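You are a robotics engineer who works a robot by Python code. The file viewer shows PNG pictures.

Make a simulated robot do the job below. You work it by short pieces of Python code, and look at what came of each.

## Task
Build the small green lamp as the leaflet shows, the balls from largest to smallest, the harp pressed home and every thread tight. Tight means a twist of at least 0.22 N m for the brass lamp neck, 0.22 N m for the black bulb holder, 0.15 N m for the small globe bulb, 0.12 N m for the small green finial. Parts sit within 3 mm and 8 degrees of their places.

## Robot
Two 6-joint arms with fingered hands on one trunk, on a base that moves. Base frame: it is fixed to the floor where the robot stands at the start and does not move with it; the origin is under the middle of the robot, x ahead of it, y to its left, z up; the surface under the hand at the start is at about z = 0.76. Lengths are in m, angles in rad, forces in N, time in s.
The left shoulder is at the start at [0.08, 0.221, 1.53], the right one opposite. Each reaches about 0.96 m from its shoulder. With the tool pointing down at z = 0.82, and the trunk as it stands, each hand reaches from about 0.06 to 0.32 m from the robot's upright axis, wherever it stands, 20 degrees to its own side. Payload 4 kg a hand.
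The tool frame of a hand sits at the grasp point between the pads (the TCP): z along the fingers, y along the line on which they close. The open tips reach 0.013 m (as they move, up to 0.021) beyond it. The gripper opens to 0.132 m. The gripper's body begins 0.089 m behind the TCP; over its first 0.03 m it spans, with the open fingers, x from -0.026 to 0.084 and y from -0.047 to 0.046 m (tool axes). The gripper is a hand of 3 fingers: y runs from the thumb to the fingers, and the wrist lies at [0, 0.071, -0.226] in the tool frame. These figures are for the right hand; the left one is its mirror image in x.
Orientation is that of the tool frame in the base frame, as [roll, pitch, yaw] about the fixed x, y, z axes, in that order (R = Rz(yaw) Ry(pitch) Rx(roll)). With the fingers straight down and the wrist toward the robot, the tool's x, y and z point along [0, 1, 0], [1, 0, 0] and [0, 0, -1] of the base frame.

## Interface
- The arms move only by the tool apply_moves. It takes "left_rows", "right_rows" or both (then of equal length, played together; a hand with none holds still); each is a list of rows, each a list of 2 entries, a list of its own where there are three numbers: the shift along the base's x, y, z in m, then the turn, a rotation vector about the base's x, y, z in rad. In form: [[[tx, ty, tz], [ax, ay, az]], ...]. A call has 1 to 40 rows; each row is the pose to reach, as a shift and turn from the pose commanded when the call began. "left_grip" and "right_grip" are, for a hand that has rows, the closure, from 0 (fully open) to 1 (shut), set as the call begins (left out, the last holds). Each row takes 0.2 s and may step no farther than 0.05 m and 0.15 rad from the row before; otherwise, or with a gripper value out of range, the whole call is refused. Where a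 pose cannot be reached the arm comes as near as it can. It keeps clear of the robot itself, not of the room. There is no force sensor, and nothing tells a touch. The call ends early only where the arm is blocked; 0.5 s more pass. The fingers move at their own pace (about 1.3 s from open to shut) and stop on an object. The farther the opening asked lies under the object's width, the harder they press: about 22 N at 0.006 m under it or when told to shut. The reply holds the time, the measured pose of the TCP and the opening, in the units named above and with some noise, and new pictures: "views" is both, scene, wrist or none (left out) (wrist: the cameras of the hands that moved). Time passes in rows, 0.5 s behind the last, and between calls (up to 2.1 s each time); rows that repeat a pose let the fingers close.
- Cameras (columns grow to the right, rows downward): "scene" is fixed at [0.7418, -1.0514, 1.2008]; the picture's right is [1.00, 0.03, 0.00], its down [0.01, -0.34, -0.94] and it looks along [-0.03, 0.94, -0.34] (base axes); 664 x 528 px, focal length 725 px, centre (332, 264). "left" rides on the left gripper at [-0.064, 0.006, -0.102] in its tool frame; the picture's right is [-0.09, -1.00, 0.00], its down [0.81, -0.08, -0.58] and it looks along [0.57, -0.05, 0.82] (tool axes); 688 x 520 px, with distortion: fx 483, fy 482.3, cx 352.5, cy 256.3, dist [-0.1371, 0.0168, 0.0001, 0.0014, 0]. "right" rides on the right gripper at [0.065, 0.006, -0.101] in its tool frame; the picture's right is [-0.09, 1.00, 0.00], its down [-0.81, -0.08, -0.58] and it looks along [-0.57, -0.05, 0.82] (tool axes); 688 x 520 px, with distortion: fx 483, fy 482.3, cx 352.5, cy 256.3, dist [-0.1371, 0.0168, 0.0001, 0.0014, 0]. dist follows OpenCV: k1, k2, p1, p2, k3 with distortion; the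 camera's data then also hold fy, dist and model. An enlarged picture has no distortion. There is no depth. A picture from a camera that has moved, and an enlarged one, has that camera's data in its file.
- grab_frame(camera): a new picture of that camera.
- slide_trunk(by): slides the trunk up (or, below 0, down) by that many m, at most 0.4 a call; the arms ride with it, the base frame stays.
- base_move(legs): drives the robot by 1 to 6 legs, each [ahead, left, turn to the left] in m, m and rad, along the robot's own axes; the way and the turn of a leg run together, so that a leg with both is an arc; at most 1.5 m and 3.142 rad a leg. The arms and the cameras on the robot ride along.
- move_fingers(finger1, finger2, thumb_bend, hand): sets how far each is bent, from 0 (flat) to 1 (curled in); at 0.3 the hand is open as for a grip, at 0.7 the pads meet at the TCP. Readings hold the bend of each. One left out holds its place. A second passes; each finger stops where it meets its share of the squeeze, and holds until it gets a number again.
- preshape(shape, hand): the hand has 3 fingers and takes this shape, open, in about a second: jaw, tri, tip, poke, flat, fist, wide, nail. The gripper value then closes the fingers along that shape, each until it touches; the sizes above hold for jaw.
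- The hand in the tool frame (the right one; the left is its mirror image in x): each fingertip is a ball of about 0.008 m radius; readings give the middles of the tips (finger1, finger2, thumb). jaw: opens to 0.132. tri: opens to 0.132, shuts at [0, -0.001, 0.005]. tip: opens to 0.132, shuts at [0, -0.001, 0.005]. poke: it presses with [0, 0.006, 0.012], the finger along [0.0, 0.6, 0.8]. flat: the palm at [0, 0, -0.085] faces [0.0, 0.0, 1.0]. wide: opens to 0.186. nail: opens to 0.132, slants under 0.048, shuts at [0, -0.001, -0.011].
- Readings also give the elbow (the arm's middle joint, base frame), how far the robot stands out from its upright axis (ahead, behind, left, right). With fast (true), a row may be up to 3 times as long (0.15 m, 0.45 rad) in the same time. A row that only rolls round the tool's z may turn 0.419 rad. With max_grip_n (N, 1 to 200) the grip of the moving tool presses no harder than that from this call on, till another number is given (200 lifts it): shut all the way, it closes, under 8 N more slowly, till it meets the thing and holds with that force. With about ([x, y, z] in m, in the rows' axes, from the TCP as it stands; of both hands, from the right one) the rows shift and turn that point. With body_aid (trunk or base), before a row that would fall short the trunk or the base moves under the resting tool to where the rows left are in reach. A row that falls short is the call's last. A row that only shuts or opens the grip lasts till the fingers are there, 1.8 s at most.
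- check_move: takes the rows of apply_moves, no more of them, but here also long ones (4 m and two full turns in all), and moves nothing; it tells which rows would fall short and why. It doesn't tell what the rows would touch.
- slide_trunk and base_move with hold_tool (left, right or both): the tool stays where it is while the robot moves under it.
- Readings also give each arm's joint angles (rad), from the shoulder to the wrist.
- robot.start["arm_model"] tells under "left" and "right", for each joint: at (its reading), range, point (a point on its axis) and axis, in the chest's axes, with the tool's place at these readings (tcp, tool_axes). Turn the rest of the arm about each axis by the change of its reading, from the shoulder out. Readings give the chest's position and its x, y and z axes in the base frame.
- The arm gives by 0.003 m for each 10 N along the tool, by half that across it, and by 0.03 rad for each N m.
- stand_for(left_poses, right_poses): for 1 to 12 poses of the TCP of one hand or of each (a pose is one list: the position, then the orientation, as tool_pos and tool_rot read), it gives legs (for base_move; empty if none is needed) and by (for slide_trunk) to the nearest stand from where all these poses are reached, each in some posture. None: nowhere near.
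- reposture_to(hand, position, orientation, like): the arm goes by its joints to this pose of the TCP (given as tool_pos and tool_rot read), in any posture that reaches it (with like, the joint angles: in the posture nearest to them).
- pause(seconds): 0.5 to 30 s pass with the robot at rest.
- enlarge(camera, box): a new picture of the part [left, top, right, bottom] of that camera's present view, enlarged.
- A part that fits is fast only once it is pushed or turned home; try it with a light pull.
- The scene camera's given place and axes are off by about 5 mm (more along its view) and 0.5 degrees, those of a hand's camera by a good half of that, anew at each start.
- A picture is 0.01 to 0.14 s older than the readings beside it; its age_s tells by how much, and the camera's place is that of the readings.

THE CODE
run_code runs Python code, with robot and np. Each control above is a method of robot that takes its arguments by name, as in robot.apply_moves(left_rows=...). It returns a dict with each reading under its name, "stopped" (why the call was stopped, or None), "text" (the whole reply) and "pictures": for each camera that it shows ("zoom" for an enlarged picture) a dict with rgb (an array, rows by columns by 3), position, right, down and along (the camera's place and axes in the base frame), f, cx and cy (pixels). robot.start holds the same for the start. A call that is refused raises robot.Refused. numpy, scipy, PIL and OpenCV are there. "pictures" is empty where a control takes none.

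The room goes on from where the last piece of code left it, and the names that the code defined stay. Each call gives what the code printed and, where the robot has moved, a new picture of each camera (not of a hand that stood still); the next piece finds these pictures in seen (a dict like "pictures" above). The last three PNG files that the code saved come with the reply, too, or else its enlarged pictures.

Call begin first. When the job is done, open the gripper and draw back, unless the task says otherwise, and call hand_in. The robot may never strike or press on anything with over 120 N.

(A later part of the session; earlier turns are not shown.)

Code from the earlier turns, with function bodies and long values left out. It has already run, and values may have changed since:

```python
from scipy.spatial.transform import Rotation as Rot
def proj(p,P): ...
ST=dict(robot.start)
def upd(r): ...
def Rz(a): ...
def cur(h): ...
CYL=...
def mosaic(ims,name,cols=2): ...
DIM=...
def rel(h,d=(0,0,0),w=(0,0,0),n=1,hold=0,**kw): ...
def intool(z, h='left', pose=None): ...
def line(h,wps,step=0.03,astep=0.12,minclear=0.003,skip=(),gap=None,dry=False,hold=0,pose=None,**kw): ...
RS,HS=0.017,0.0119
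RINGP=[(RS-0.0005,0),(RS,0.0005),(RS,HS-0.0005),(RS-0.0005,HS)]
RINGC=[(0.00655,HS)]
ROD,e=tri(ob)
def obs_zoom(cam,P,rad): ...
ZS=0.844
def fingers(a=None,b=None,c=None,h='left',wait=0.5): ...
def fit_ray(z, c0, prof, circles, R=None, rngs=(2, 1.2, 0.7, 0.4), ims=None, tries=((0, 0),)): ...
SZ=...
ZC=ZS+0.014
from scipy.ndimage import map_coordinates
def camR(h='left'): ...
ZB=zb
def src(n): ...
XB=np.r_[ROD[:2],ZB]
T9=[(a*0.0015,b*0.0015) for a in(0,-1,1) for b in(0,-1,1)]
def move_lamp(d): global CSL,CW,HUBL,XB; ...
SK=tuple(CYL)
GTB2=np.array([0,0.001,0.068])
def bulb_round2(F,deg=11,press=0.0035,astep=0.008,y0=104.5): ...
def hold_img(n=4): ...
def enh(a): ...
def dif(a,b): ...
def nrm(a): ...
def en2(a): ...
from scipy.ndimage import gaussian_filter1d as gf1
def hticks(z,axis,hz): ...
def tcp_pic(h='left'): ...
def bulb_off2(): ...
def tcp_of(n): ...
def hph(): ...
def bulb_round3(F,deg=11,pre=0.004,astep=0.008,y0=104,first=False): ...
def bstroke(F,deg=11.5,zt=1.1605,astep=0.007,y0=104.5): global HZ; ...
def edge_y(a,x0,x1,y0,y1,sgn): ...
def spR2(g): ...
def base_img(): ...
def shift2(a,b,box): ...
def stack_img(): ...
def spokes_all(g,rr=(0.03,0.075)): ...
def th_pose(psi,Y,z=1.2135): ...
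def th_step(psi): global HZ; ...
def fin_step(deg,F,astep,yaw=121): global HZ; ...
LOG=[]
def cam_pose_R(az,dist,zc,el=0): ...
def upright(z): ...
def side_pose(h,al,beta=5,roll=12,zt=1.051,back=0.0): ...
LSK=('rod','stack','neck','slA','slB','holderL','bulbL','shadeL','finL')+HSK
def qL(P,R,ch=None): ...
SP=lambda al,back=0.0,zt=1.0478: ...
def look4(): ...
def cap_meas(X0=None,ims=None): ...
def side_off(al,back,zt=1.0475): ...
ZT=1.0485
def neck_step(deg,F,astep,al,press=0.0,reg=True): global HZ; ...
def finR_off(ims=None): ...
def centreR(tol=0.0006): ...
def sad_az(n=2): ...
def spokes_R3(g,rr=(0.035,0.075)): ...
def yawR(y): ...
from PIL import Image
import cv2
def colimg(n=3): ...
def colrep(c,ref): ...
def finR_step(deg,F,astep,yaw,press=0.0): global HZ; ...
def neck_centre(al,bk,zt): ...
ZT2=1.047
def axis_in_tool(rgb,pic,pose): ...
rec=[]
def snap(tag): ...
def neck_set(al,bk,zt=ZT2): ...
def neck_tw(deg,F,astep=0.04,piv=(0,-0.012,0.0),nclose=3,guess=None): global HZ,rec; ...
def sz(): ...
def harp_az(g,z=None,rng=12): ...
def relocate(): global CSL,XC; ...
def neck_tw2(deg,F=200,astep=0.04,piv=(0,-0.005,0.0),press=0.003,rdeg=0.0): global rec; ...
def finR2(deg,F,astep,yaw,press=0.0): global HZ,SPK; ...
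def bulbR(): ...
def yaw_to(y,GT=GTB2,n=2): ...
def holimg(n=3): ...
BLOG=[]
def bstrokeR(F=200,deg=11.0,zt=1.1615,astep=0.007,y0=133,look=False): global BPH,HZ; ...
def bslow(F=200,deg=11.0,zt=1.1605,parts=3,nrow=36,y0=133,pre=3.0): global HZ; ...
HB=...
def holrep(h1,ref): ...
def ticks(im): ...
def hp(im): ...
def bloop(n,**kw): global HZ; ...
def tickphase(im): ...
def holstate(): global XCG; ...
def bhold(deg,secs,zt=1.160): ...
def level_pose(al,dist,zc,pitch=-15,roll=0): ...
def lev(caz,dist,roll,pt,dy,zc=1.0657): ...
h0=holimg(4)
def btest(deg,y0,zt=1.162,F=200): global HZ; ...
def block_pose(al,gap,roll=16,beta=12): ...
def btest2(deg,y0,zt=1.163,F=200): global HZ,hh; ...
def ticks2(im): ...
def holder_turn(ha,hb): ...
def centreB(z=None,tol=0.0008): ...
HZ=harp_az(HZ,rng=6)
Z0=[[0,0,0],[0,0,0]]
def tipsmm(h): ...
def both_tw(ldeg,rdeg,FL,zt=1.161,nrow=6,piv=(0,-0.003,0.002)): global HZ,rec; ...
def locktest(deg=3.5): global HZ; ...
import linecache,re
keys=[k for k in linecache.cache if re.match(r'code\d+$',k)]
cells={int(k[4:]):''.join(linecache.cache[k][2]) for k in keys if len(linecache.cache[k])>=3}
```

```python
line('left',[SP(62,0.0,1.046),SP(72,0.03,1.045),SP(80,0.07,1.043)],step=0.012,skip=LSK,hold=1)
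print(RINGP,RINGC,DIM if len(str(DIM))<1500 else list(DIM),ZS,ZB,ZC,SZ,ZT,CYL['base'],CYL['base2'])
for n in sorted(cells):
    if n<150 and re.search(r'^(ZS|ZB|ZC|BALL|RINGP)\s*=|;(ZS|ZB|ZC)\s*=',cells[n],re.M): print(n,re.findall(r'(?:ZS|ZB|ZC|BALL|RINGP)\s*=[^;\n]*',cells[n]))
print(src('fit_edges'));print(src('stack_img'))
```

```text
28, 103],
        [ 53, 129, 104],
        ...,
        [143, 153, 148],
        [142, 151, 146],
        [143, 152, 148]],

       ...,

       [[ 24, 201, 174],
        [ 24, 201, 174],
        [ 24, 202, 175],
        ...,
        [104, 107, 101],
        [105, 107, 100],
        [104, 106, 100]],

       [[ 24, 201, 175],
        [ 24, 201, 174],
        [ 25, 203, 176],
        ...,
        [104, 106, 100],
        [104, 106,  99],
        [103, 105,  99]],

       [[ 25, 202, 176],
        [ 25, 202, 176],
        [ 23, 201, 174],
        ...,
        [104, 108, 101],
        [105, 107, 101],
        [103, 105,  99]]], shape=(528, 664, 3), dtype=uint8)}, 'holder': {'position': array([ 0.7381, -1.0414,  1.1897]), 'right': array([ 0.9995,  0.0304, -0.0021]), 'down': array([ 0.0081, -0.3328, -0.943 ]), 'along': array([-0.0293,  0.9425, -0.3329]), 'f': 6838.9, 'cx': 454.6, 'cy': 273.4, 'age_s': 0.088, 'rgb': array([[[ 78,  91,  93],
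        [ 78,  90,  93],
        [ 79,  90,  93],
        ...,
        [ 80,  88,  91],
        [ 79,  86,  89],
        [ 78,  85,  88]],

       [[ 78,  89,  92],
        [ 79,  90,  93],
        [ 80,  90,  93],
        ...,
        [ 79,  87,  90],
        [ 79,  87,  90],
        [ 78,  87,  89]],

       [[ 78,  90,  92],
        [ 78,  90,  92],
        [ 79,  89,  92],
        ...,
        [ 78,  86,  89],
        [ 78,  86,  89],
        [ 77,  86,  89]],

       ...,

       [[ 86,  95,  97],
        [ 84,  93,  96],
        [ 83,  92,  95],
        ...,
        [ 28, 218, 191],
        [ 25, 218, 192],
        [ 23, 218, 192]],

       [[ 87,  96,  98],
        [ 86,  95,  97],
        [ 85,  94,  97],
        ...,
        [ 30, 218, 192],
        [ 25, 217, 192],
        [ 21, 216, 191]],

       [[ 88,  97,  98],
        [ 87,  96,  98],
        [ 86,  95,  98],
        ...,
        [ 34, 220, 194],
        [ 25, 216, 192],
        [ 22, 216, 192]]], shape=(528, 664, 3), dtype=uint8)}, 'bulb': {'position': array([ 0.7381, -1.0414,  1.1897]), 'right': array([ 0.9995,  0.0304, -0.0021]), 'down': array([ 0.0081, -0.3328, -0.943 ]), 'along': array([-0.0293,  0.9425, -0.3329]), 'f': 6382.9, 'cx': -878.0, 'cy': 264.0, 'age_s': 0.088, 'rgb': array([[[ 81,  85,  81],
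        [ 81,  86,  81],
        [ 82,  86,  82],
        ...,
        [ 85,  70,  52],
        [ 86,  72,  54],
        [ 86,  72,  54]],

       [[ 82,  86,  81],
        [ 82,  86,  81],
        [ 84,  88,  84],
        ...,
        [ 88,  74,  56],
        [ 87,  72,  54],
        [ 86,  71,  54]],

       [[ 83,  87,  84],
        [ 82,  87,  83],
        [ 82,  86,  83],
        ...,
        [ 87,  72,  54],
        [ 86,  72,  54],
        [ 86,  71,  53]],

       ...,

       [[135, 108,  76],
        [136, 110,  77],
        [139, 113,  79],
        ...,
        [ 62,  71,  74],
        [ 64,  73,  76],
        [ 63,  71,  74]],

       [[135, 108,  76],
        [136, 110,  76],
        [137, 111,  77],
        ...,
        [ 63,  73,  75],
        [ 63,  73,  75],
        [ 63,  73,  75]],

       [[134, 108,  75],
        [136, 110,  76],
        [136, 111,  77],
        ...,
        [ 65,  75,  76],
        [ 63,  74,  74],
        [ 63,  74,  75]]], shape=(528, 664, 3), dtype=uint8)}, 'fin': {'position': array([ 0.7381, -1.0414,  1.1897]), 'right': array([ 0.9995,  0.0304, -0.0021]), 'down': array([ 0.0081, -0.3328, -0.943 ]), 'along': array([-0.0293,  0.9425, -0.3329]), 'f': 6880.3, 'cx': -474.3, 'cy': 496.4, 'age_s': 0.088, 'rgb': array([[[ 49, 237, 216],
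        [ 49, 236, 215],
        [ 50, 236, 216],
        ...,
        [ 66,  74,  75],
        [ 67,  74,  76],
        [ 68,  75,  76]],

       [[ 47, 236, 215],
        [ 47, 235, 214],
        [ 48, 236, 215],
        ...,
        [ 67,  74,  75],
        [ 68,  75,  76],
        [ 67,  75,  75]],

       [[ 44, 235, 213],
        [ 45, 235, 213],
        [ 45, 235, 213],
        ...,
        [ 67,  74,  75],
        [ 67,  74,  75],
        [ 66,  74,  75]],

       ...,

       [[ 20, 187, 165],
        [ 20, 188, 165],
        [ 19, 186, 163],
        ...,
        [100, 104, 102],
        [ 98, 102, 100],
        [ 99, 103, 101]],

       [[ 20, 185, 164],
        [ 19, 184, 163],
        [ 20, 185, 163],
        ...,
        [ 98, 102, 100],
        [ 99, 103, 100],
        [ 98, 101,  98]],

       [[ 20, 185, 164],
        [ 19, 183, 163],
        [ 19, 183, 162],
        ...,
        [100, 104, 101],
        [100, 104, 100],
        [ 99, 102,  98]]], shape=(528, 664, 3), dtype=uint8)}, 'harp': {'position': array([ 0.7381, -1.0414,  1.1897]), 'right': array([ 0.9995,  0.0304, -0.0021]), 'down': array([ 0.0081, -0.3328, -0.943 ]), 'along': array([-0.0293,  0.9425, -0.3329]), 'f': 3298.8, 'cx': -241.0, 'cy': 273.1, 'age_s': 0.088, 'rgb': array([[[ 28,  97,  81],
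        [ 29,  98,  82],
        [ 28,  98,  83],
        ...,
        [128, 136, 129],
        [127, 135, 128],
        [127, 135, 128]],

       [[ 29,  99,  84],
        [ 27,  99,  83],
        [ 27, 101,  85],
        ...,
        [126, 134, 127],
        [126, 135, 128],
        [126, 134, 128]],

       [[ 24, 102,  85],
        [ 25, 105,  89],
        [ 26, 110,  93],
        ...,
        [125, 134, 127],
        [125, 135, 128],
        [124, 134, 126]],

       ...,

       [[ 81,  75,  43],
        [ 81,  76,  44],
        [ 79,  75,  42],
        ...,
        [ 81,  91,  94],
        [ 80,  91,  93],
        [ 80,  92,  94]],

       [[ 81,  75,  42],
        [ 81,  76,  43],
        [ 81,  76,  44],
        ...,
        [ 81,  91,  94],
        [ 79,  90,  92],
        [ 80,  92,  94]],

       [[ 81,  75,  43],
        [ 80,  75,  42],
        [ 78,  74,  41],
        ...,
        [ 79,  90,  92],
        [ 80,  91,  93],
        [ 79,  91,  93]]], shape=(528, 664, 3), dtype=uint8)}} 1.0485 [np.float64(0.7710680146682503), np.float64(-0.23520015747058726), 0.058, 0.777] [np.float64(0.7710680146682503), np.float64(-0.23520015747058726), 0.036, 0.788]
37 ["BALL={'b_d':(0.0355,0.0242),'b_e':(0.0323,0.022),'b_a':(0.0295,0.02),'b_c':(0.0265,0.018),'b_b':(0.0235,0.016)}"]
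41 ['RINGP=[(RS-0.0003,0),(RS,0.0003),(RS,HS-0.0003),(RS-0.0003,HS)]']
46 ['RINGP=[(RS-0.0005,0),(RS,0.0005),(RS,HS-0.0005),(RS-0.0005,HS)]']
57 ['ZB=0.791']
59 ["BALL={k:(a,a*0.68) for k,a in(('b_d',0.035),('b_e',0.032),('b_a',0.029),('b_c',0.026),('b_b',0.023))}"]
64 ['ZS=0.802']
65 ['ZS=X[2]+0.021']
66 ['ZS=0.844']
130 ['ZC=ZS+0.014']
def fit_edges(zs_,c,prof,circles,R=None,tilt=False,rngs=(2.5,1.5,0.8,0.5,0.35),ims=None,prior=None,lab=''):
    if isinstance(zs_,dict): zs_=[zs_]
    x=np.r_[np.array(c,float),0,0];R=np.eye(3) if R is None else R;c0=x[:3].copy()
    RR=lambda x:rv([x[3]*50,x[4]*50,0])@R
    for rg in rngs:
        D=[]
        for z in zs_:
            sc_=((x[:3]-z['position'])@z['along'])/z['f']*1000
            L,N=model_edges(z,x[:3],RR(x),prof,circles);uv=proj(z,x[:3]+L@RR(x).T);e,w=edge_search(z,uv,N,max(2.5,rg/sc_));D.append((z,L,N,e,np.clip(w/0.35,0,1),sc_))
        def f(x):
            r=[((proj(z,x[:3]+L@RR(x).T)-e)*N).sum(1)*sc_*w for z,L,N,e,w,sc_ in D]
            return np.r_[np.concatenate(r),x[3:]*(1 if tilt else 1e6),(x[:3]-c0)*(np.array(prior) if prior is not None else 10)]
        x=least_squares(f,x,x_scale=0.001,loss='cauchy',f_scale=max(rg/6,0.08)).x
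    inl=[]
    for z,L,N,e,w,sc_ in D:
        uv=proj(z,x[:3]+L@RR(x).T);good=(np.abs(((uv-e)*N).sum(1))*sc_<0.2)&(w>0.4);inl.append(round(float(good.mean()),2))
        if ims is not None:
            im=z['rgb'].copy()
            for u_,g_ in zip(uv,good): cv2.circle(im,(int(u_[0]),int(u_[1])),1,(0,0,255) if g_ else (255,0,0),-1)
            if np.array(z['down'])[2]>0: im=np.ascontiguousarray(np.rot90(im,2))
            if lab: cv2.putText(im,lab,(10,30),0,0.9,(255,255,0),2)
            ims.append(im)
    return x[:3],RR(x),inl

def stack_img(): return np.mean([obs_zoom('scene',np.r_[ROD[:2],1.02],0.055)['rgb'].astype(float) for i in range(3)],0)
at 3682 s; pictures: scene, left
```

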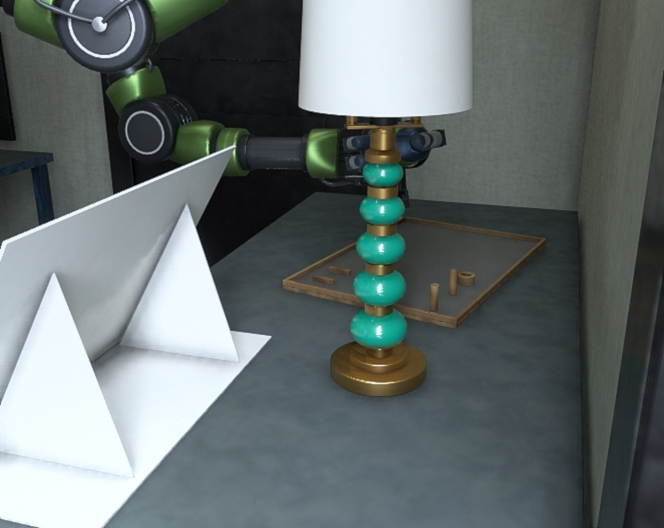

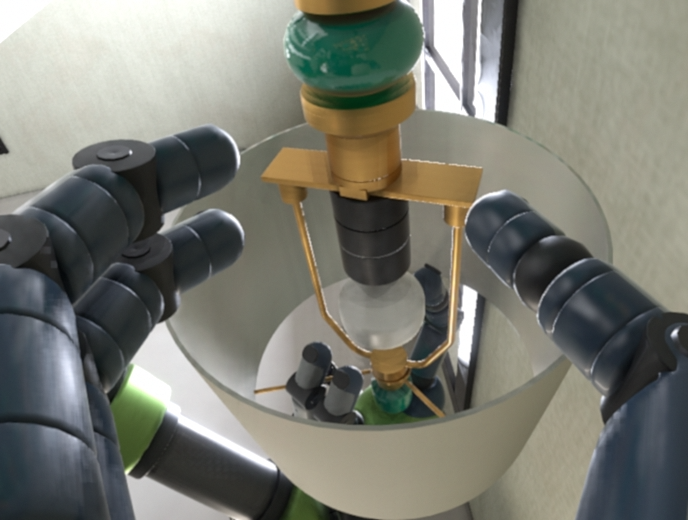

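```python
print(RS if np.isscalar(RS) else type(RS),HS if np.isscalar(HS) else type(HS),RINGP,[c for c in RINGC][:3] if len(str(RINGC))<200 else '')
def front_edges(z,zs,r):
    # vertical brightness/colour steps along the near face of a cylinder of radius r
    cam=z['position'];n=(cam-np.r_[AX,0])[:2];n/=np.linalg.norm(n);t=np.array([-n[1],n[0]]);a=cv2.GaussianBlur(z['rgb'].astype(np.float32),(0,0),0.8);y=a[...,0]-a[...,1]*0.6-a[...,2]*0.4;out=[]
    for z0,sg in zs:
        hs=np.arange(z0-0.003,z0+0.003,0.00002);S=[]
        for ph in np.radians(np.linspace(-35,35,29)):
            xy=AX+r*(np.cos(ph)*n+np.sin(ph)*t);uv=proj(z,np.c_[np.tile(xy,(len(hs),1)),hs])-0.5;S.append(map_coordinates(a[...,0],[uv[:,1],uv[:,0]],order=1))
        d=np.gradient(gf1(np.mean(S,0),3))*sg;out.append(hs[np.argmax(d)])
    return out
AX=ROD[:2].copy();res=[];ims=[]
for zb in (0.844,0.896,0.944,0.987):
    z=obs_zoom('scene',np.r_[ROD[:2],zb+0.006],0.03);z['rgb']=np.mean([z['rgb']]+[obs_zoom('scene',np.r_[ROD[:2],zb+0.006],0.03)['rgb'] for i in range(2)],0).astype(np.uint8)
    best=None
    for dz in (-0.002,0,0.002):
        x,g=fit_ray(z,np.r_[ROD[:2],zb+dz],RINGP,[],tries=T9)
        if best is None or g>best[1]: best=(x,g)
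    lo,hi=front_edges(z,[(best[0][2],1),(best[0][2]+RINGP[-1][1],-1)],RINGP[1][0]);print(zb,best[0].round(4),best[1],'edges %.5f %.5f h %.2f'%(lo,hi,(hi-lo)*1000));res.append((lo,hi));ims.append(z['rgb'])
z=obs_zoom('scene',np.r_[ROD[:2],1.032],0.03);lo,=front_edges(z,[(1.028,1)],0.0195);print('cap bottom %.5f'%lo);res.append((lo,None))
print('ball slots',[round((res[i+1][0]-res[i][1])*1000,2) for i in range(4)],'pitches',[round((res[i+1][0]-res[i][0])*1000,2) for i in range(4)])
mosaic(ims,'/tmp/a.png',2)
```

```text
0.017 0.0119 [(0.0165, 0), (0.017, 0.0005), (0.017, 0.0114), (0.0165, 0.0119)] [(0.00655, 0.0119)]
0.844 [ 0.7695 -0.2346  0.8454] 0.72 edges 0.84566 0.85676 h 11.10
0.896 [ 0.7696 -0.2347  0.8972] 0.73 edges 0.89741 0.90845 h 11.04
0.944 [ 0.771  -0.2336  0.9443] 0.81 edges 0.94478 0.95646 h 11.68
0.987 [ 0.7707 -0.2346  0.9884] 0.87 edges 0.98853 1.00019 h 11.66
cap bottom 1.02846
ball slots [np.float64(40.65), np.float64(36.33), np.float64(32.07), np.float64(28.27)] pitches [np.float64(51.75), np.float64(47.37), np.float64(43.75), np.float64(39.93)]
at 3682 s; pictures: a.png
```

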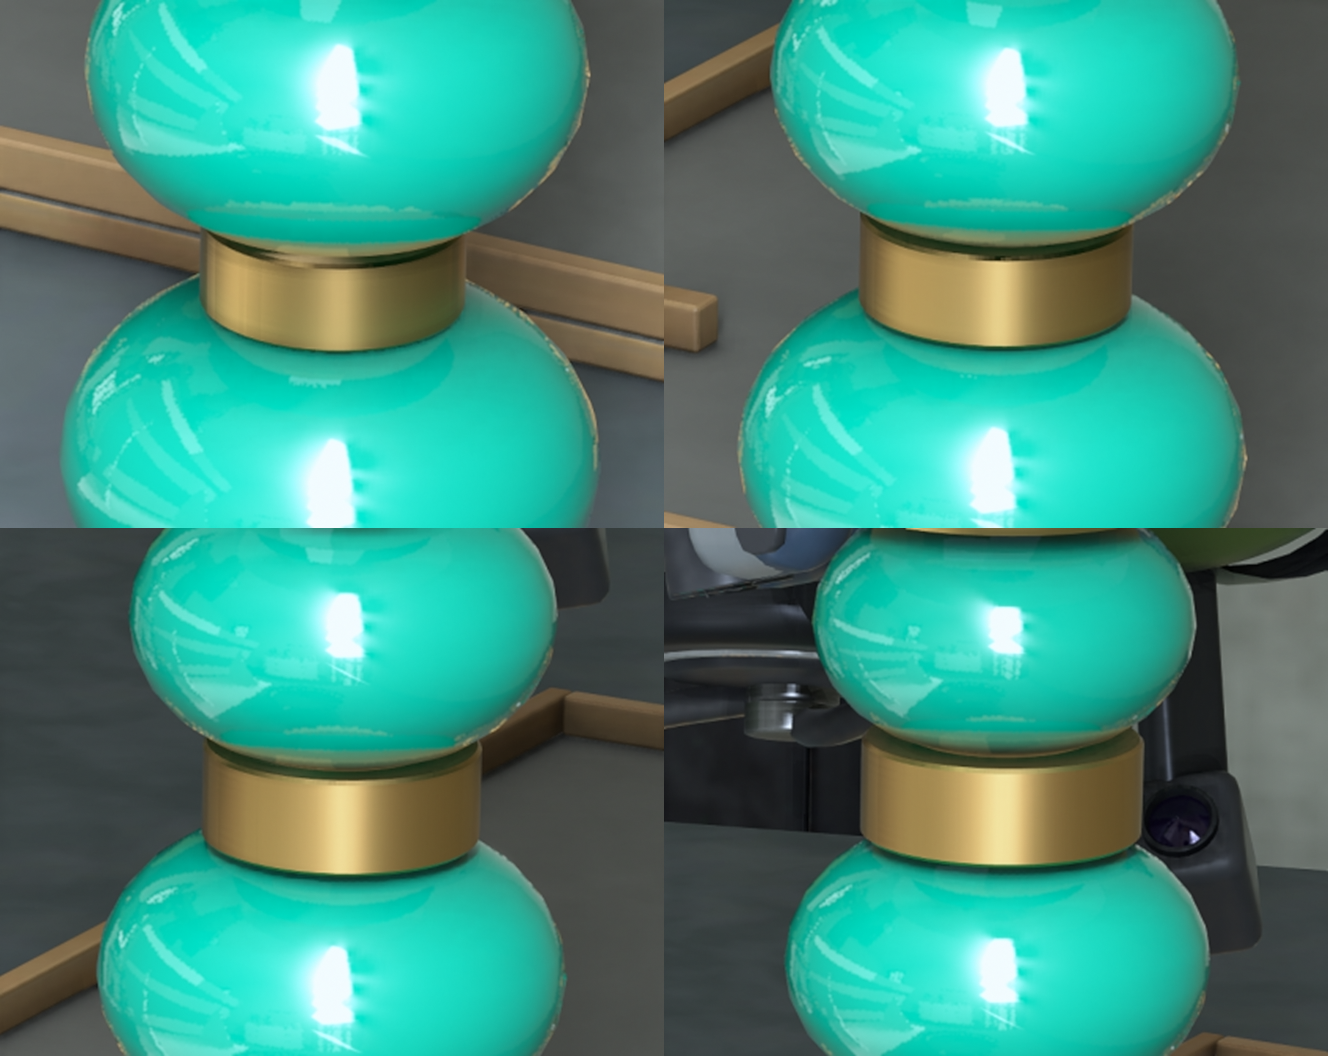

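```python
def raw_zoom(box,n=4): return np.mean([robot.enlarge(camera='scene',box=box)['pictures']['zoom']['rgb'].astype(np.float32) for i in range(n)],0)
NB=[328,112,439,200];BB=[322,320,433,408]
n0=raw_zoom(NB);bb0=raw_zoom(BB)
Image.fromarray(np.hstack([n0,bb0]).astype(np.uint8)).save('/tmp/a.png')
p,R=cur('right');y=np.degrees(np.arctan2(R[1,1],R[0,1]));print(y,HZ,ST['right_joint angles'])
for a in (20,30,40):
    try: line('right',[(p+[0,0,-0.01],Rz(np.radians(a))@R)],skip=SK,dry=True)
    except AssertionError as e: print(a,'fail',str(e)[:60])
```

```text
125.90097869874663 10.799999999999924 [-0.377, 1.014, 0.0, 1.384, -0.632, -1.918, -2.473]
line 3 clear (0.095, 'board') margin 0.14 arms 0.111
line 5 clear (0.091, 'board') margin 0.13 arms 0.113
line 6 clear (0.089, 'board') margin 0.03 arms 0.115
at 3682 s; pictures: a.png
```

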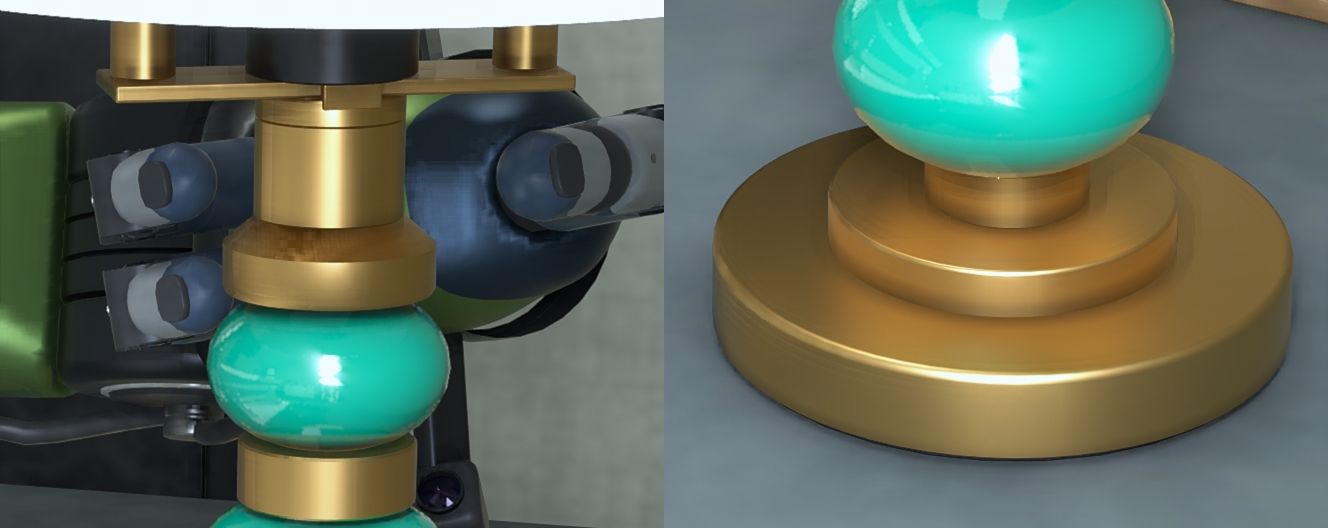

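```python
NBX={'groove':(265,115,395,140),'neckbot':(265,212,395,236),'capbot':(240,285,420,318),'spacer_top':(250,445,405,468),'spacer_bot':(250,498,405,524)}
def dy_only(a,b,box):
    x0,y0,x1,y1=box;A=cv2.GaussianBlur(np.sqrt(a[...,0]),(0,0),1.0);B=cv2.GaussianBlur(np.sqrt(b[...,0]),(0,0),1.0);yy,xx=np.mgrid[y0:y1,x0:x1];gA=np.gradient(A,axis=0);gB=np.gradient(B,axis=0)
    ds=np.arange(-10,10,0.02);sc=[(map_coordinates(gB,[yy+d,xx+0.0],order=3,prefilter=False)*gA[yy,xx]).sum() for d in ds[::10]];d0=ds[::10][int(np.argmax(sc))]
    ds=np.arange(d0-0.3,d0+0.3,0.02);gAs=map_coordinates(gA,[yy,xx],order=3,prefilter=False);sc=[np.corrcoef(map_coordinates(gB,[yy+d,xx+0.0],order=3,prefilter=False).ravel(),gAs.ravel())[0,1] for d in ds];return ds[int(np.argmax(sc))]
def rise():
    global n1
    n1=raw_zoom(NB);b1=raw_zoom(BB);s=shift2(bb0,b1,(60,280,620,480));print('rise mm',{k:round(float(-dy_only(n0,n1,b)/5.3),3) for k,b in NBX.items()},'base px',s)
def bturn(deg,zt=1.164,astep=0.04):
    global HZ
    h='right';centreB();p,R=tcp_pic(h);rel(h,[0,0,zt-p[2]],n=3,hold=1)
    upd(robot.apply_moves(right_rows=[Z0]*3,right_grip=1.0,max_grip_n=200));assert ST['right_finger_gap']>0.028
    rel(h,w=[0,0,-np.radians(deg)],n=int(np.ceil(np.radians(abs(deg))/astep)),about=(cur(h)[1]@GTB2).tolist());A=camR(h)[0]
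    upd(robot.move_fingers(hand=h,finger1=0.52,finger2=0.52,thumb_bend=0.52));upd(robot.pause(seconds=0.5));B,_=camR(h)
    p,R=tcp_pic(h);rel(h,[0,0,1.174-p[2]],n=2,hold=1);hz=harp_az(max(HZ-deg,6),rng=6)
    print('hand CW %.1f, neck CW %.1f, T %.2f'%(deg,HZ-hz,-Rot.from_matrix(B@A.T).as_rotvec()[2]/0.03));HZ=hz
rise();bturn(-30);rise()
Image.fromarray(np.hstack([n0,n1]).astype(np.uint8)).save('/tmp/a.png')
```

```text
rise mm {'groove': 0.0, 'neckbot': 0.0, 'capbot': 0.0, 'spacer_top': 0.0, 'spacer_bot': 0.0} base px [-0. -0.]
bulb in tool [-0.2  1.3 74.5]
   harp az 37.0 (dx 1.06 mm, 0.43)
hand CW -30.0, neck CW -26.2, T -0.19
rise mm {'groove': 0.106, 'neckbot': 0.121, 'capbot': 0.102, 'spacer_top': 0.158, 'spacer_bot': 0.185} base px [ 0.12 -0.05]
at 3689 s; pictures: scene, right, a.png
```

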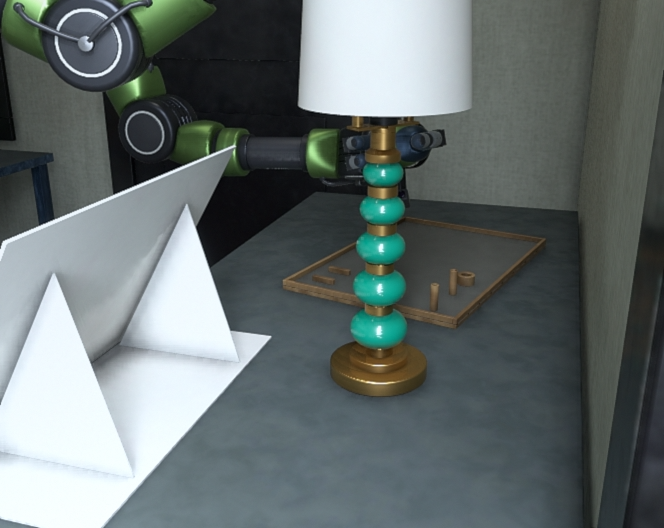

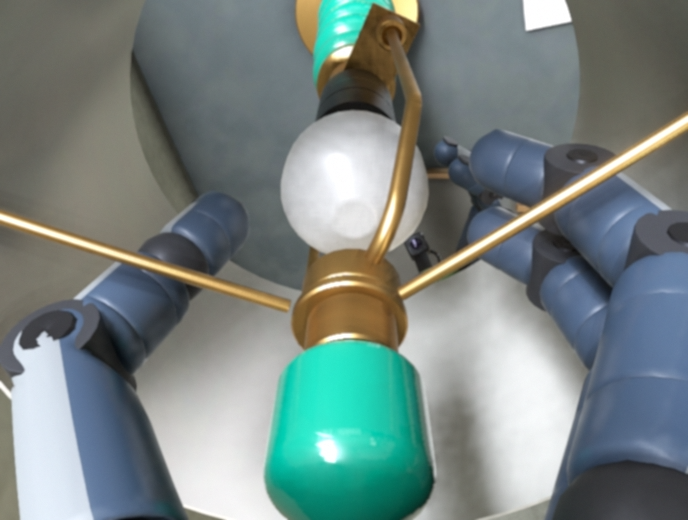

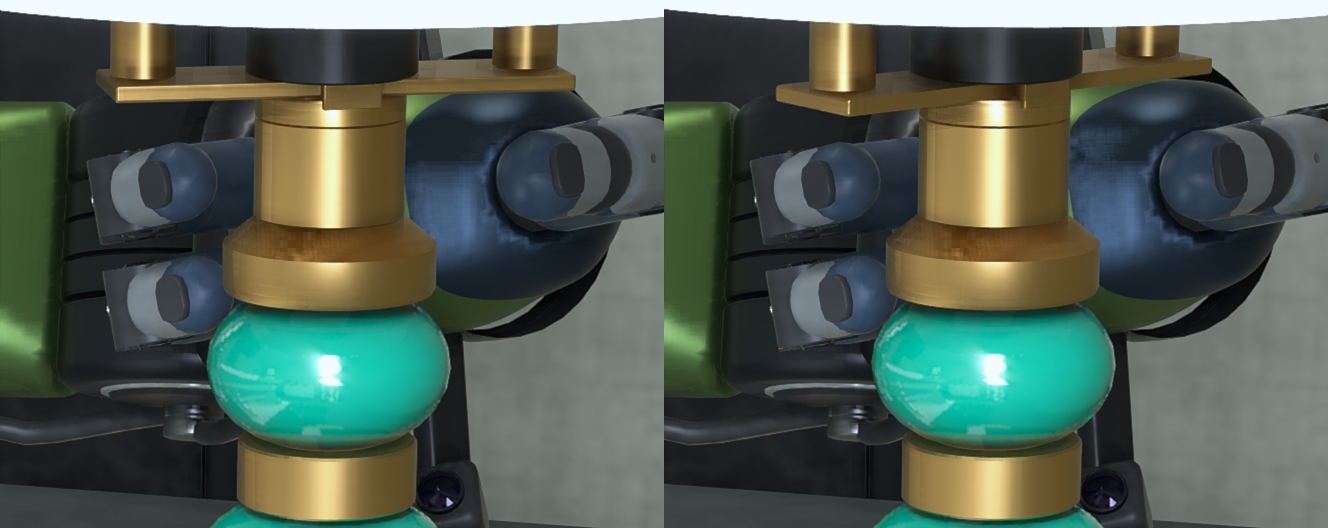

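```python
print(LOG)
for n in sorted(cells):
    c=cells[n]
    if 205<n<445 and re.search(r'tw_meas|twist\(|bulb_round|bstroke|fin_round|fin_step|th_step|step_sh',c):
        ls=[l.strip()[:170] for l in c.split('\n') if re.search(r'tw_meas|twist\(|bulb_round|bstroke|fin_round|fin_step|th_step|step_sh|^for ',l) and not l.startswith('def')]
        print(n,' | '.join(ls)[:260])
```

```text
[(200, np.float64(0.52), 2.3, np.float64(13.1)), (200, np.float64(0.59), 2.2, np.float64(13.1)), (200, np.float64(0.65), 2.8, np.float64(12.9)), (200, np.float64(0.53), 2.4, np.float64(12.9)), (200, np.float64(0.49), 2.3, np.float64(12.9)), (200, np.float64(0.37), 1.8, np.float64(12.8)), (200, np.float64(0.57), 1.8, np.float64(12.7)), (200, np.float64(0.68), 3.2, np.float64(12.3))]
206 for k,(F,deg) in enumerate(((13,12),(200,12),(200,12))): | T=tw_meas(deg,GTH2,F,astep=0.007,b=0.54);z0=zb;zb,dx,dr=hold_state(zb,ims);print('thread advance %.1f deg'%((z0-zb)/0.0015*360))
218 for k in range(10): | twist(83,GTB,0.0028,6);z0=zb
219 for k in range(9): | twist(83,GTB,0.0028,5);z0=zb
220 for F,deg in((5,10),(7,10),(9,10)): | T=tw_meas(deg,GTB,F,astep=0.007,b=0.51);z0=zb;zb=bulb_z(zb,ims);dx,dr=lamp_state();print('bulb %.2f advance %.1f deg lamp %.2f %.1f'%((zb-ZHT)*1000,(z0-zb)/0.0028*360,dx,
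224 for n in ['upd','cur','show','Rdown','Rside','fk','aik','nearest','margin','chest','chz','stance','ranges','clear','set_axis','armdist','qof','cam_opts','observer','goq',
228 for n in ['regrip','centre','twist','tw_meas','tool_avg','lamp_state','joint','rel_offset','fit_edges','fit_ray','shifted','f_holt','intool','zoom_at','mosaic','cam_opts'
268 T_=tw_meas(5,GTB,7,astep=0.007,b=0.5)
269 T_=tw_meas(12,GTB,7,astep=0.007,b=0.5)
275 T=tw_meas(deg,GTB,F,astep=astep,b=0.5);bulb_phase(Ns=(32,)) | a=bulb_round(7)
277 a=bulb_round(12)
278 for k in ks: | if 'tw_meas(' in t and int(k[4:])<235: print('#####',k);print(t[:1100])
280 tw_meas(4,GTB,12,close=False,astep=0.007,b=0.5) | tw_meas(4,GTB,12,close=False,astep=0.007,b=0.5) | a=bulb_round(12,deg=10,astep=0.005)
281 a=bulb_round(13,deg=10,astep=0.006) | a=bulb_round(13,deg=10,astep=0.006)
333 twist(82,gF,0.001,6,close=False,astep=0.08);print()
334 for k in range(5): | twist(83,GTF,0.001,5)
335 for k in range(5): | twist(83,GTF,0.001,5)
337 for k in range(5): | twist(83,GTF,0.001,5)
338 T=tw_meas(deg,GTF,F,astep=astep,b=0.58);ims=[];z0=zf;zf=ZWT+np.mean([fin_edge(ims=ims) for i in range(2)])-EO;print('gap %.2f'%((zf-ZWT)*1000));s=spokes_R();sad_marks();r | for k in range(4): | T,s,dz,ims=fin_round(25,6,0.02)
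339 T,s,dz,ims=fin_round(14,12,0.007) | T,s,dz,ims=fin_round(14,12,0.007)
341 for k in range(4): | T,s,dz,ims=fin_round(10,17,0.006)
342 twist(-78,GTF,0.001,13,astep=0.06);print()
345 T=tw_meas(deg,GTF,F,astep=astep,b=0.58);ims=[];e=np.mean([fin_edge(ims=ims) for i in range(2)])-EO;print('gap %.2f'%(e*1000)) | T,ims=fin_round(8,6,0.006)
346 for n in ['fin_round','regrip','twist','tw_meas','harp_az','spokes_L','fin_phase','fin_edge','base_phase','bulb_round','line','rel','fingers']:
353 T,ims=fin_round(20,10,0.02);bph()
355 step_sh(199);step_sh(192);look2()
356 step_sh(188);bph();look2()
357 step_sh(184);bph();look2()
375 T=tw_meas(11,GTB2,13,astep=0.008,b=0.52,press=0.0015)
376 T=tw_meas(deg,GTB2,F,astep=astep,b=0.52,press=press) | bulb_round2(16,press=0.002);look3()
377 T=tw_meas2(deg,GTB2,F,astep,0.52,press) | bulb_round2(13,deg=8,press=0.0015,astep=0.006)
378 bulb_round2(16,deg=9,press=0.003,astep=0.006,y0=105)
381 bulb_round2(16,deg=11,press=0.0025,astep=0.008,y0=104.5);H1=hold_img() | bulb_round2(16,deg=11,press=0.0025,astep=0.008,y0=104.5);H2=hold_img()
383 for i in range(1,380): | if 'bulb_round(' in t or ('tw_meas(' in t and 'GTB' in t and i<365): print('---',i);print('\n'.join(l[:200] for l in t.split('\n') if 'bulb_round(' in l or 'tw_meas(' in  | for f_n in fs:
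385 for c in cand[-60:]: | for k in (195,196,197,198,199,200,201,202,203,204,205,206,207,208,209,210,211,212,213,214,215,216,217,218,219,220,221): | if 'tw_meas(' in t: print('#####',k);print(t[:700])
390 T=tw_meas2(deg,GTB2,F,astep,0.52,0.0) | bulb_round3(17,first=True)
391 bulb_round3(17)
392 T=tw_meas2(deg,GTB2,F,astep,0.52,0.0) | for i in range(4): bstroke(200)
395 T=tw_meas(deg,GTF,F,astep=astep,b=0.58);ims=[];e=np.mean([fin_edge(ims=ims) for i in range(2)])-EO | T,ims=fin_step(-14,13,0.012,75);look3()
397 T=tw_meas(deg,GTF,F,astep=astep,b=0.58);ims=[];e=np.mean([fin_edge(ims=ims) for i in range(2)])-EO | T,ims=fin_step(-20,13,0.012,75);ims.append(obs_zoom('scene',np.r_[ROD[:2],1.04],0.03)['rgb']);mosaic(ims[1:],'m1.png',2)
398 T,ims=fin_step(-30,13,0.02,75);ims.append(obs_zoom('scene',np.r_[ROD[:2],1.04],0.03)['rgb']);mosaic(ims[1:],'m1.png',2)
399 for i in range(2): | regrip(np.r_[HUBL[:2],zf],70,GTF,0.042,FINP,[],0.03,0.022,prior=[10,10,1000],tol=0.0007);twist(-50,GTF,0.001,8,astep=0.06);fingers(0.58,0.58,0.58);HZ=harp_az(HZ);print([f | for f_n in fs[-200:]: | for f_n in sel[-10:]:
402 th_step(281);th_step(287);look2()
403 for psi in (297,305,310): d=th_step(psi)
404 for i in range(2): | regrip(np.r_[HUBL[:2],zf],120,GTF,0.042,FINP,[],0.03,0.022,prior=[10,10,1000],tol=0.0007);twist(48,GTF,0.001,8,astep=0.05);fingers(0.58,0.58,0.58);HZ=harp_az(HZ);print([f
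405 T=tw_meas(deg,GTF,F,astep=astep,b=0.58);e=fin_edge()-EO | for i in range(3): | T,d=fin_step(22,13,0.015)
406 for i in range(2): | T,d=fin_step(20,17,0.011)
407 for i in range(4): | T,d=fin_step(20,200,0.011);FL.append(T)
409 LOG=[];bstroke(200,deg=11,y0=86);hubR();print(spokes_all(44))
410 for i in range(10): | t=bstroke(200,deg=11,y0=86)
415 for k in ks: | ls=[l for l in t.split('\n') if re.search(r'twist\(|tw_meas\(|fin_round\(|^for |sad_marks\(|line\(|th_|spoke',l)]
431 T=tw_meas(deg,GTN,F,astep=astep,b=0.55,press=press)
441 T=tw_meas(12,GTF,12,h='right',astep=0.012,b=0.58);Sb=sad_az();harp_az(12)
442 T=tw_meas(10,GTF,14,h='right',astep=0.01,b=0.58);yawR(136);centreR();s1=spokes_R3(38);HZ=harp_az(8);print(s0-s1)
443 for i in range(3): | T=tw_meas(10,GTF,14,h='right',astep=0.01,b=0.58);yawR(136);centreR();s1=spokes_R3(s0-3);print('neck CW %.1f'%(s0-s1),'base px',shift2(Ba,base_img(),(60,300,600,528)))
444 for n in ['neck_step','tw_meas','side_off','SP','centreR','yawR','finR_off','spokes_R3','cap_meas','fingers','gripval','line','cur','upd','trunk']:
at 3689 s; pictures: none, as the robot has not moved
```

```python
bturn(28,zt=1.162,astep=0.025);rise()
line('left',[SP(86,0.075,1.042),SP(90,0.075,1.040)],step=0.02,skip=LSK,hold=1)
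pic=intool(robot.grab_frame(camera='left')['pictures']['left'],'left',cur('left'))
im=holimg(2);Image.fromarray(np.clip(im*1.6,0,255).astype(np.uint8)).save('/tmp/a.png');print(shift2(h0,im,HB['groove2']),ST['chest position'])
```

```text
bulb in tool [ 0.3  0.3 75.7]
   harp az 11.6 (dx 1.13 mm, 0.48)
hand CW 28.0, neck CW 25.4, T 0.25
rise mm {'groove': 0.008, 'neckbot': 0.004, 'capbot': 0.015, 'spacer_top': 0.0, 'spacer_bot': -0.004} base px [ 0.1  -0.06]
line 2 clear (0.092, 'board') margin 0.15 arms 0.127
[-38.7   -0.61] [0.1178, 0.0029, 1.3416]
at 3700 s; pictures: scene, right, left, a.png
```

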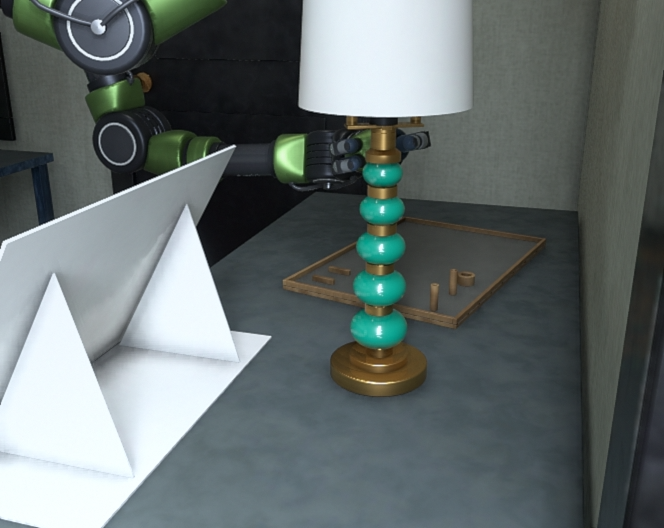

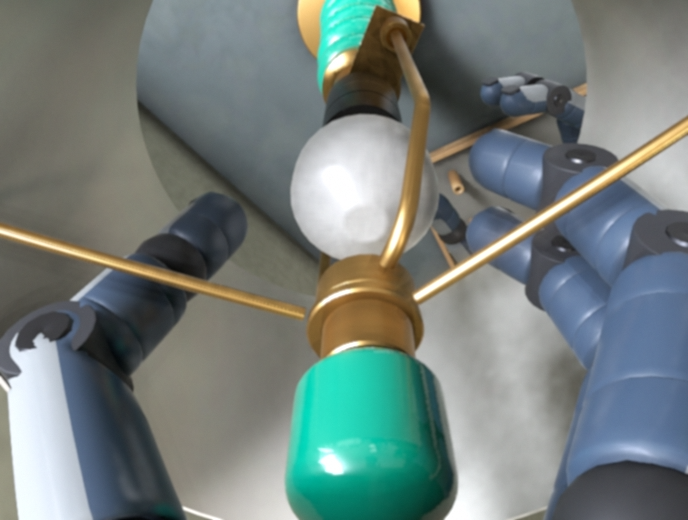

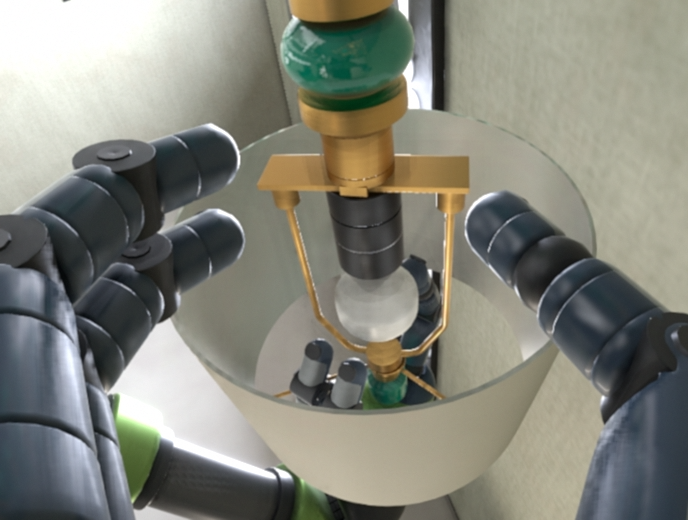

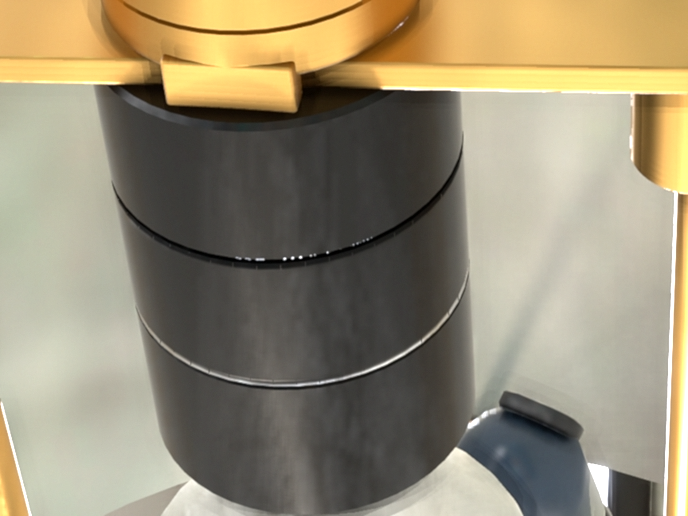

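```python
HBOX=[299,174,439,280]
yaw_to(HZ+120);bturn(10,zt=1.161,astep=0.015)
yaw_to(HZ+121.7);h0=holimg(4);s0=holstate()
for i in range(3):
    bslow(y0=HZ+121.7,parts=2,nrow=35,pre=4.0,zt=1.160);HZ=BLOG[-1][2]
    s1=holstate();print('   holder CW vs neck %.2f'%((s1-s0+1.5)%7.5-1.5));s0=s1
Image.fromarray(np.clip(holimg(1)*1.6,0,255).astype(np.uint8)).save('/tmp/a.png')
```

```text
bulb in tool [-0.6  1.2 74.6]
   harp az 8.6 (dx 1.21 mm, 0.46)
hand CW 10.0, neck CW 3.0, T 0.41
  ticks 6.58 (9.0) rib 0.00 -> holder vs neck 6.58
   harp az 8.2 (dx 1.21 mm, 0.45)
  gaps [0.0328, 0.0326, 0.0323] T 0.45 bulb CW 0.8 harp 8.2 total 42.6 [-0.   1.6 71.4] [21.1, 25.4, -23.6]
  ticks 7.08 (8.9) rib 0.06 -> holder vs neck 7.02
   holder CW vs neck 0.44
   harp az 8.1 (dx 1.21 mm, 0.45)
  gaps [0.0329, 0.0325, 0.0325] T 0.52 bulb CW -0.0 harp 8.1 total 42.6 [-0.8  1.3 70.7] [20.8, 24.8, -24.9]
  ticks 7.30 (6.3) rib 0.20 -> holder vs neck 7.10
   holder CW vs neck 0.08
   harp az 7.9 (dx 1.21 mm, 0.45)
  gaps [0.0331, 0.0331, 0.0328] T 0.76 bulb CW 0.1 harp 7.9 total 42.7 [-0.3 -0.3 70.8] [21.0, 23.4, -24.4]
  ticks 0.00 (5.8) rib 0.50 -> holder vs neck 7.00
   holder CW vs neck -0.10
at 3773 s; pictures: scene, right, a.png
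```

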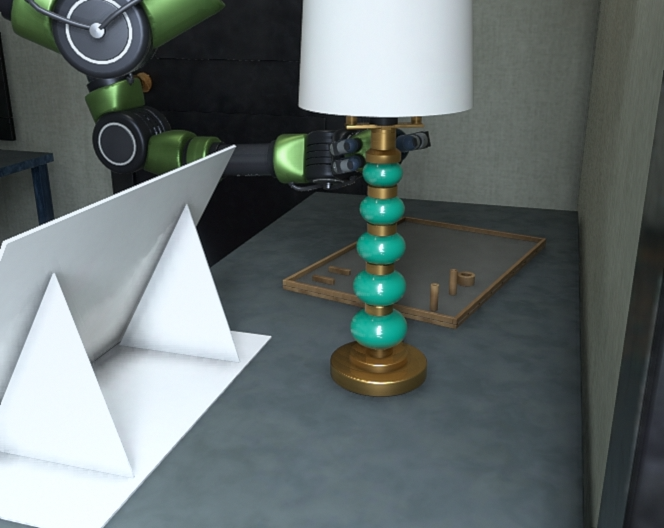

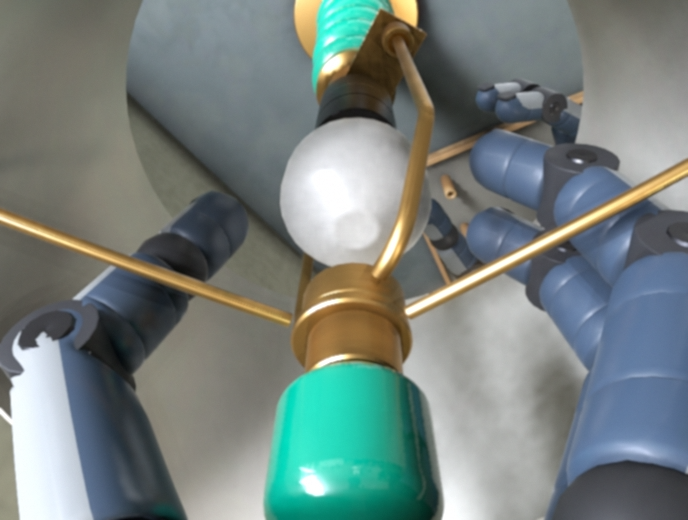

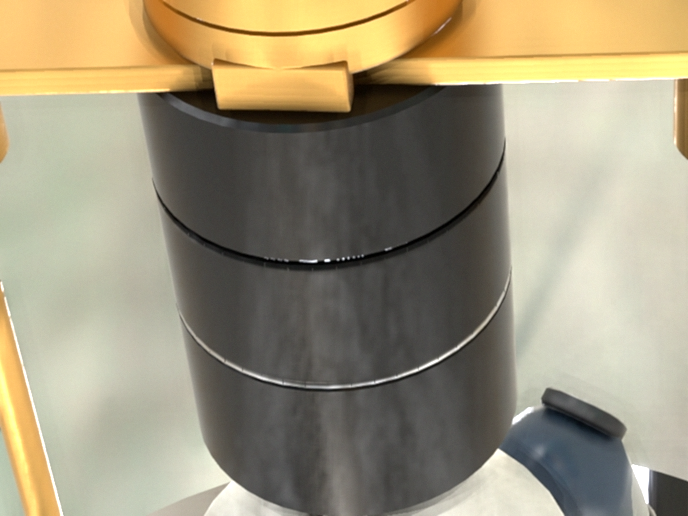

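```python
print([ (k,round(float(globals()[k]),5)) for k in ('ZS','ZC','ZB','ZN') if np.isscalar(globals()[k])],ROD)
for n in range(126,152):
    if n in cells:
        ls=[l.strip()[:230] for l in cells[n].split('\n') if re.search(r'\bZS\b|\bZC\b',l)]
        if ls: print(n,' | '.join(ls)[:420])
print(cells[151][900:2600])
```

```text
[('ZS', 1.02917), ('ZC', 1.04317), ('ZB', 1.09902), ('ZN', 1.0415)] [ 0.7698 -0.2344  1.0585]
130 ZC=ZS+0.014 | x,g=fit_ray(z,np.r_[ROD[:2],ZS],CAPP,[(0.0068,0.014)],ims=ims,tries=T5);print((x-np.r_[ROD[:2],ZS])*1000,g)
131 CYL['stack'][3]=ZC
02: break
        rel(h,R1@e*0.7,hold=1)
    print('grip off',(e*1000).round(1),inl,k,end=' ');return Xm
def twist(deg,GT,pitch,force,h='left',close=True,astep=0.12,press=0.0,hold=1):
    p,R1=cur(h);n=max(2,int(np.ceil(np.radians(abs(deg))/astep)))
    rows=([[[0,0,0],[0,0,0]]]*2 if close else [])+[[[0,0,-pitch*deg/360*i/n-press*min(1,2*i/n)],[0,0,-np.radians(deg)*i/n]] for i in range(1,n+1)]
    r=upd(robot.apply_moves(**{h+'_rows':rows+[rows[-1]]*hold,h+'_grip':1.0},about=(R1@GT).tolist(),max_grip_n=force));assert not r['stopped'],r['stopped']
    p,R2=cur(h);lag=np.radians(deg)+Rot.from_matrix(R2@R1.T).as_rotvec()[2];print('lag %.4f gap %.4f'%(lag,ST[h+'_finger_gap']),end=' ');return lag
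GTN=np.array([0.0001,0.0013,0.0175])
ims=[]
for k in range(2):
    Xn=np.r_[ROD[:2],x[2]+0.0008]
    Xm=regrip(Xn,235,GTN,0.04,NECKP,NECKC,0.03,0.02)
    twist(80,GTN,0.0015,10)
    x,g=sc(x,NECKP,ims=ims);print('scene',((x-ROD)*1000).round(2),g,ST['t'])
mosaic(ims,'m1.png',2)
at 3773 s; pictures: none, as the robot has not moved
```

```python
def both_tw3(ldeg,rdeg,bend=0.665,zt=1.161,nrow=7,piv=(0,0.0,0.002)):
    global rec,HZ
    yaw_to(HZ+118);centreB();b0=base_img();rec=[]
    POSE=cur('left');PIC=intool(robot.grab_frame(camera='left')['pictures']['left'],'left',POSE);R1=POSE[1];snap('open')
    p,R=tcp_pic('right');rel('right',[0,0,zt-p[2]],n=3,hold=1)
    upd(robot.apply_moves(right_rows=[Z0]*3,right_grip=1.0,max_grip_n=200));assert ST['right_finger_gap']>0.03
    if rdeg: rel('right',w=[0,0,-np.radians(rdeg)],n=2,about=(cur('right')[1]@GTB2).tolist())
    upd(robot.move_fingers(hand='left',finger2=bend,thumb_bend=bend));upd(robot.pause(seconds=0.5));snap('closed');A=None;tp=np.array(ST['left_fingertips']);print('bends',ST['left_bend'])
    if tp[1,1]-tp[2,1]>0.031 and ldeg:
        r=upd(robot.apply_moves(left_rows=[[[0,0,0],[0,0,-np.radians(ldeg)*i/nrow]] for i in range(1,nrow+1)],about=(R1@np.array(piv)).tolist(),views='wrist'))
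        z=r['pictures']['left'];A=np.array([z['right'],z['down'],z['along']]).T;rec.append(('twisted',ST['t'],z['rgb'],rec[-1][3],tipsmm('left')))
    upd(robot.move_fingers(hand='left',finger2=0.53,thumb_bend=0.54));print('R',tipsmm('right'))
    upd(robot.move_fingers(hand='right',finger1=0.52,finger2=0.52,thumb_bend=0.52));upd(robot.pause(seconds=0.5));B,_=camR('left');snap('released')
    p,R=tcp_pic('right');rel('right',[0,0,1.174-p[2]],n=2,hold=1)
    if A is not None: w=Rot.from_matrix(B@A.T).as_rotvec();print('left spring',w.round(4),'-> %.2f'%(-w[2]/0.03))
    for tag,t,a,b,tips in rec:
        try: print(tag,t,axis_in_tool(a,PIC,POSE),tips)
        except Exception as e: print(tag,'ERR',tips)
    mosaic([r[2][100:420,120:580] for r in rec]+[r[3][60:380,130:590] for r in rec],'/tmp/a.png',len(rec))
    print('base px',shift2(b0,base_img(),(60,300,600,528)));HZ=harp_az(HZ,rng=8)
e,inl,o,z=bulbR();p,R=tcp_pic('right');d=((p+R@e)-XB)[:2];print(d);move_lamp(np.r_[d,0]*0.7);XC=np.r_[ROD[:2],1.028]
fingers(0.50,0.54,0.55)
line('left',[SP(82,0.04,1.044),SP(77,0.012,1.0455),SP(77,0.001,ZT2)],step=0.01,skip=LSK,hold=1)
neck_centre(77,-0.0012,ZT2)
both_tw3(0,1.5)
```

```text
[-0.0009  0.001 ]
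tips [[-12.4, 41.5, 4.8], [12.5, 36.0, 5.7], [0.0, -34.3, 4.1]] [0.5, 0.54, 0.55]
line 9 clear (0.094, 'board') margin 0.15 arms 0.102
off [ 0.2 -2.8  2.3] [0.65] 0.52
off [-0.3  0.5  0.2] [0.63] 0.55
bulb in tool [ 0.2  0.3 71.1]
bends [0.5, 0.61, 0.66]
R [[12.1, 23.9, 5.8], [-11.6, 25.6, 4.6], [0.1, -24.0, 3.0]]
open 3778.9 (array([ 7.2, -1.1,  5.1]), 0.61) [[-12.4, 41.5, 4.8], [12.5, 36.0, 5.7], [0.0, -34.3, 4.1]]
closed 3783.9 (array([7.2, 3.1, 3.6]), 0.56) [[-12.4, 41.5, 4.8], [11.8, 21.2, 8.8], [0.3, -16.1, 5.7]]
released 3786.7 (array([ 7. , -0.8,  4.9]), 0.57) [[-12.4, 41.5, 4.8], [11.9, 36.7, 5.8], [-0.1, -35.8, 4.0]]
base px [-0.19  0.02]
   harp az 7.4 (dx 1.91 mm, 0.50)
at 3788 s; pictures: scene, right, left, a.png
```

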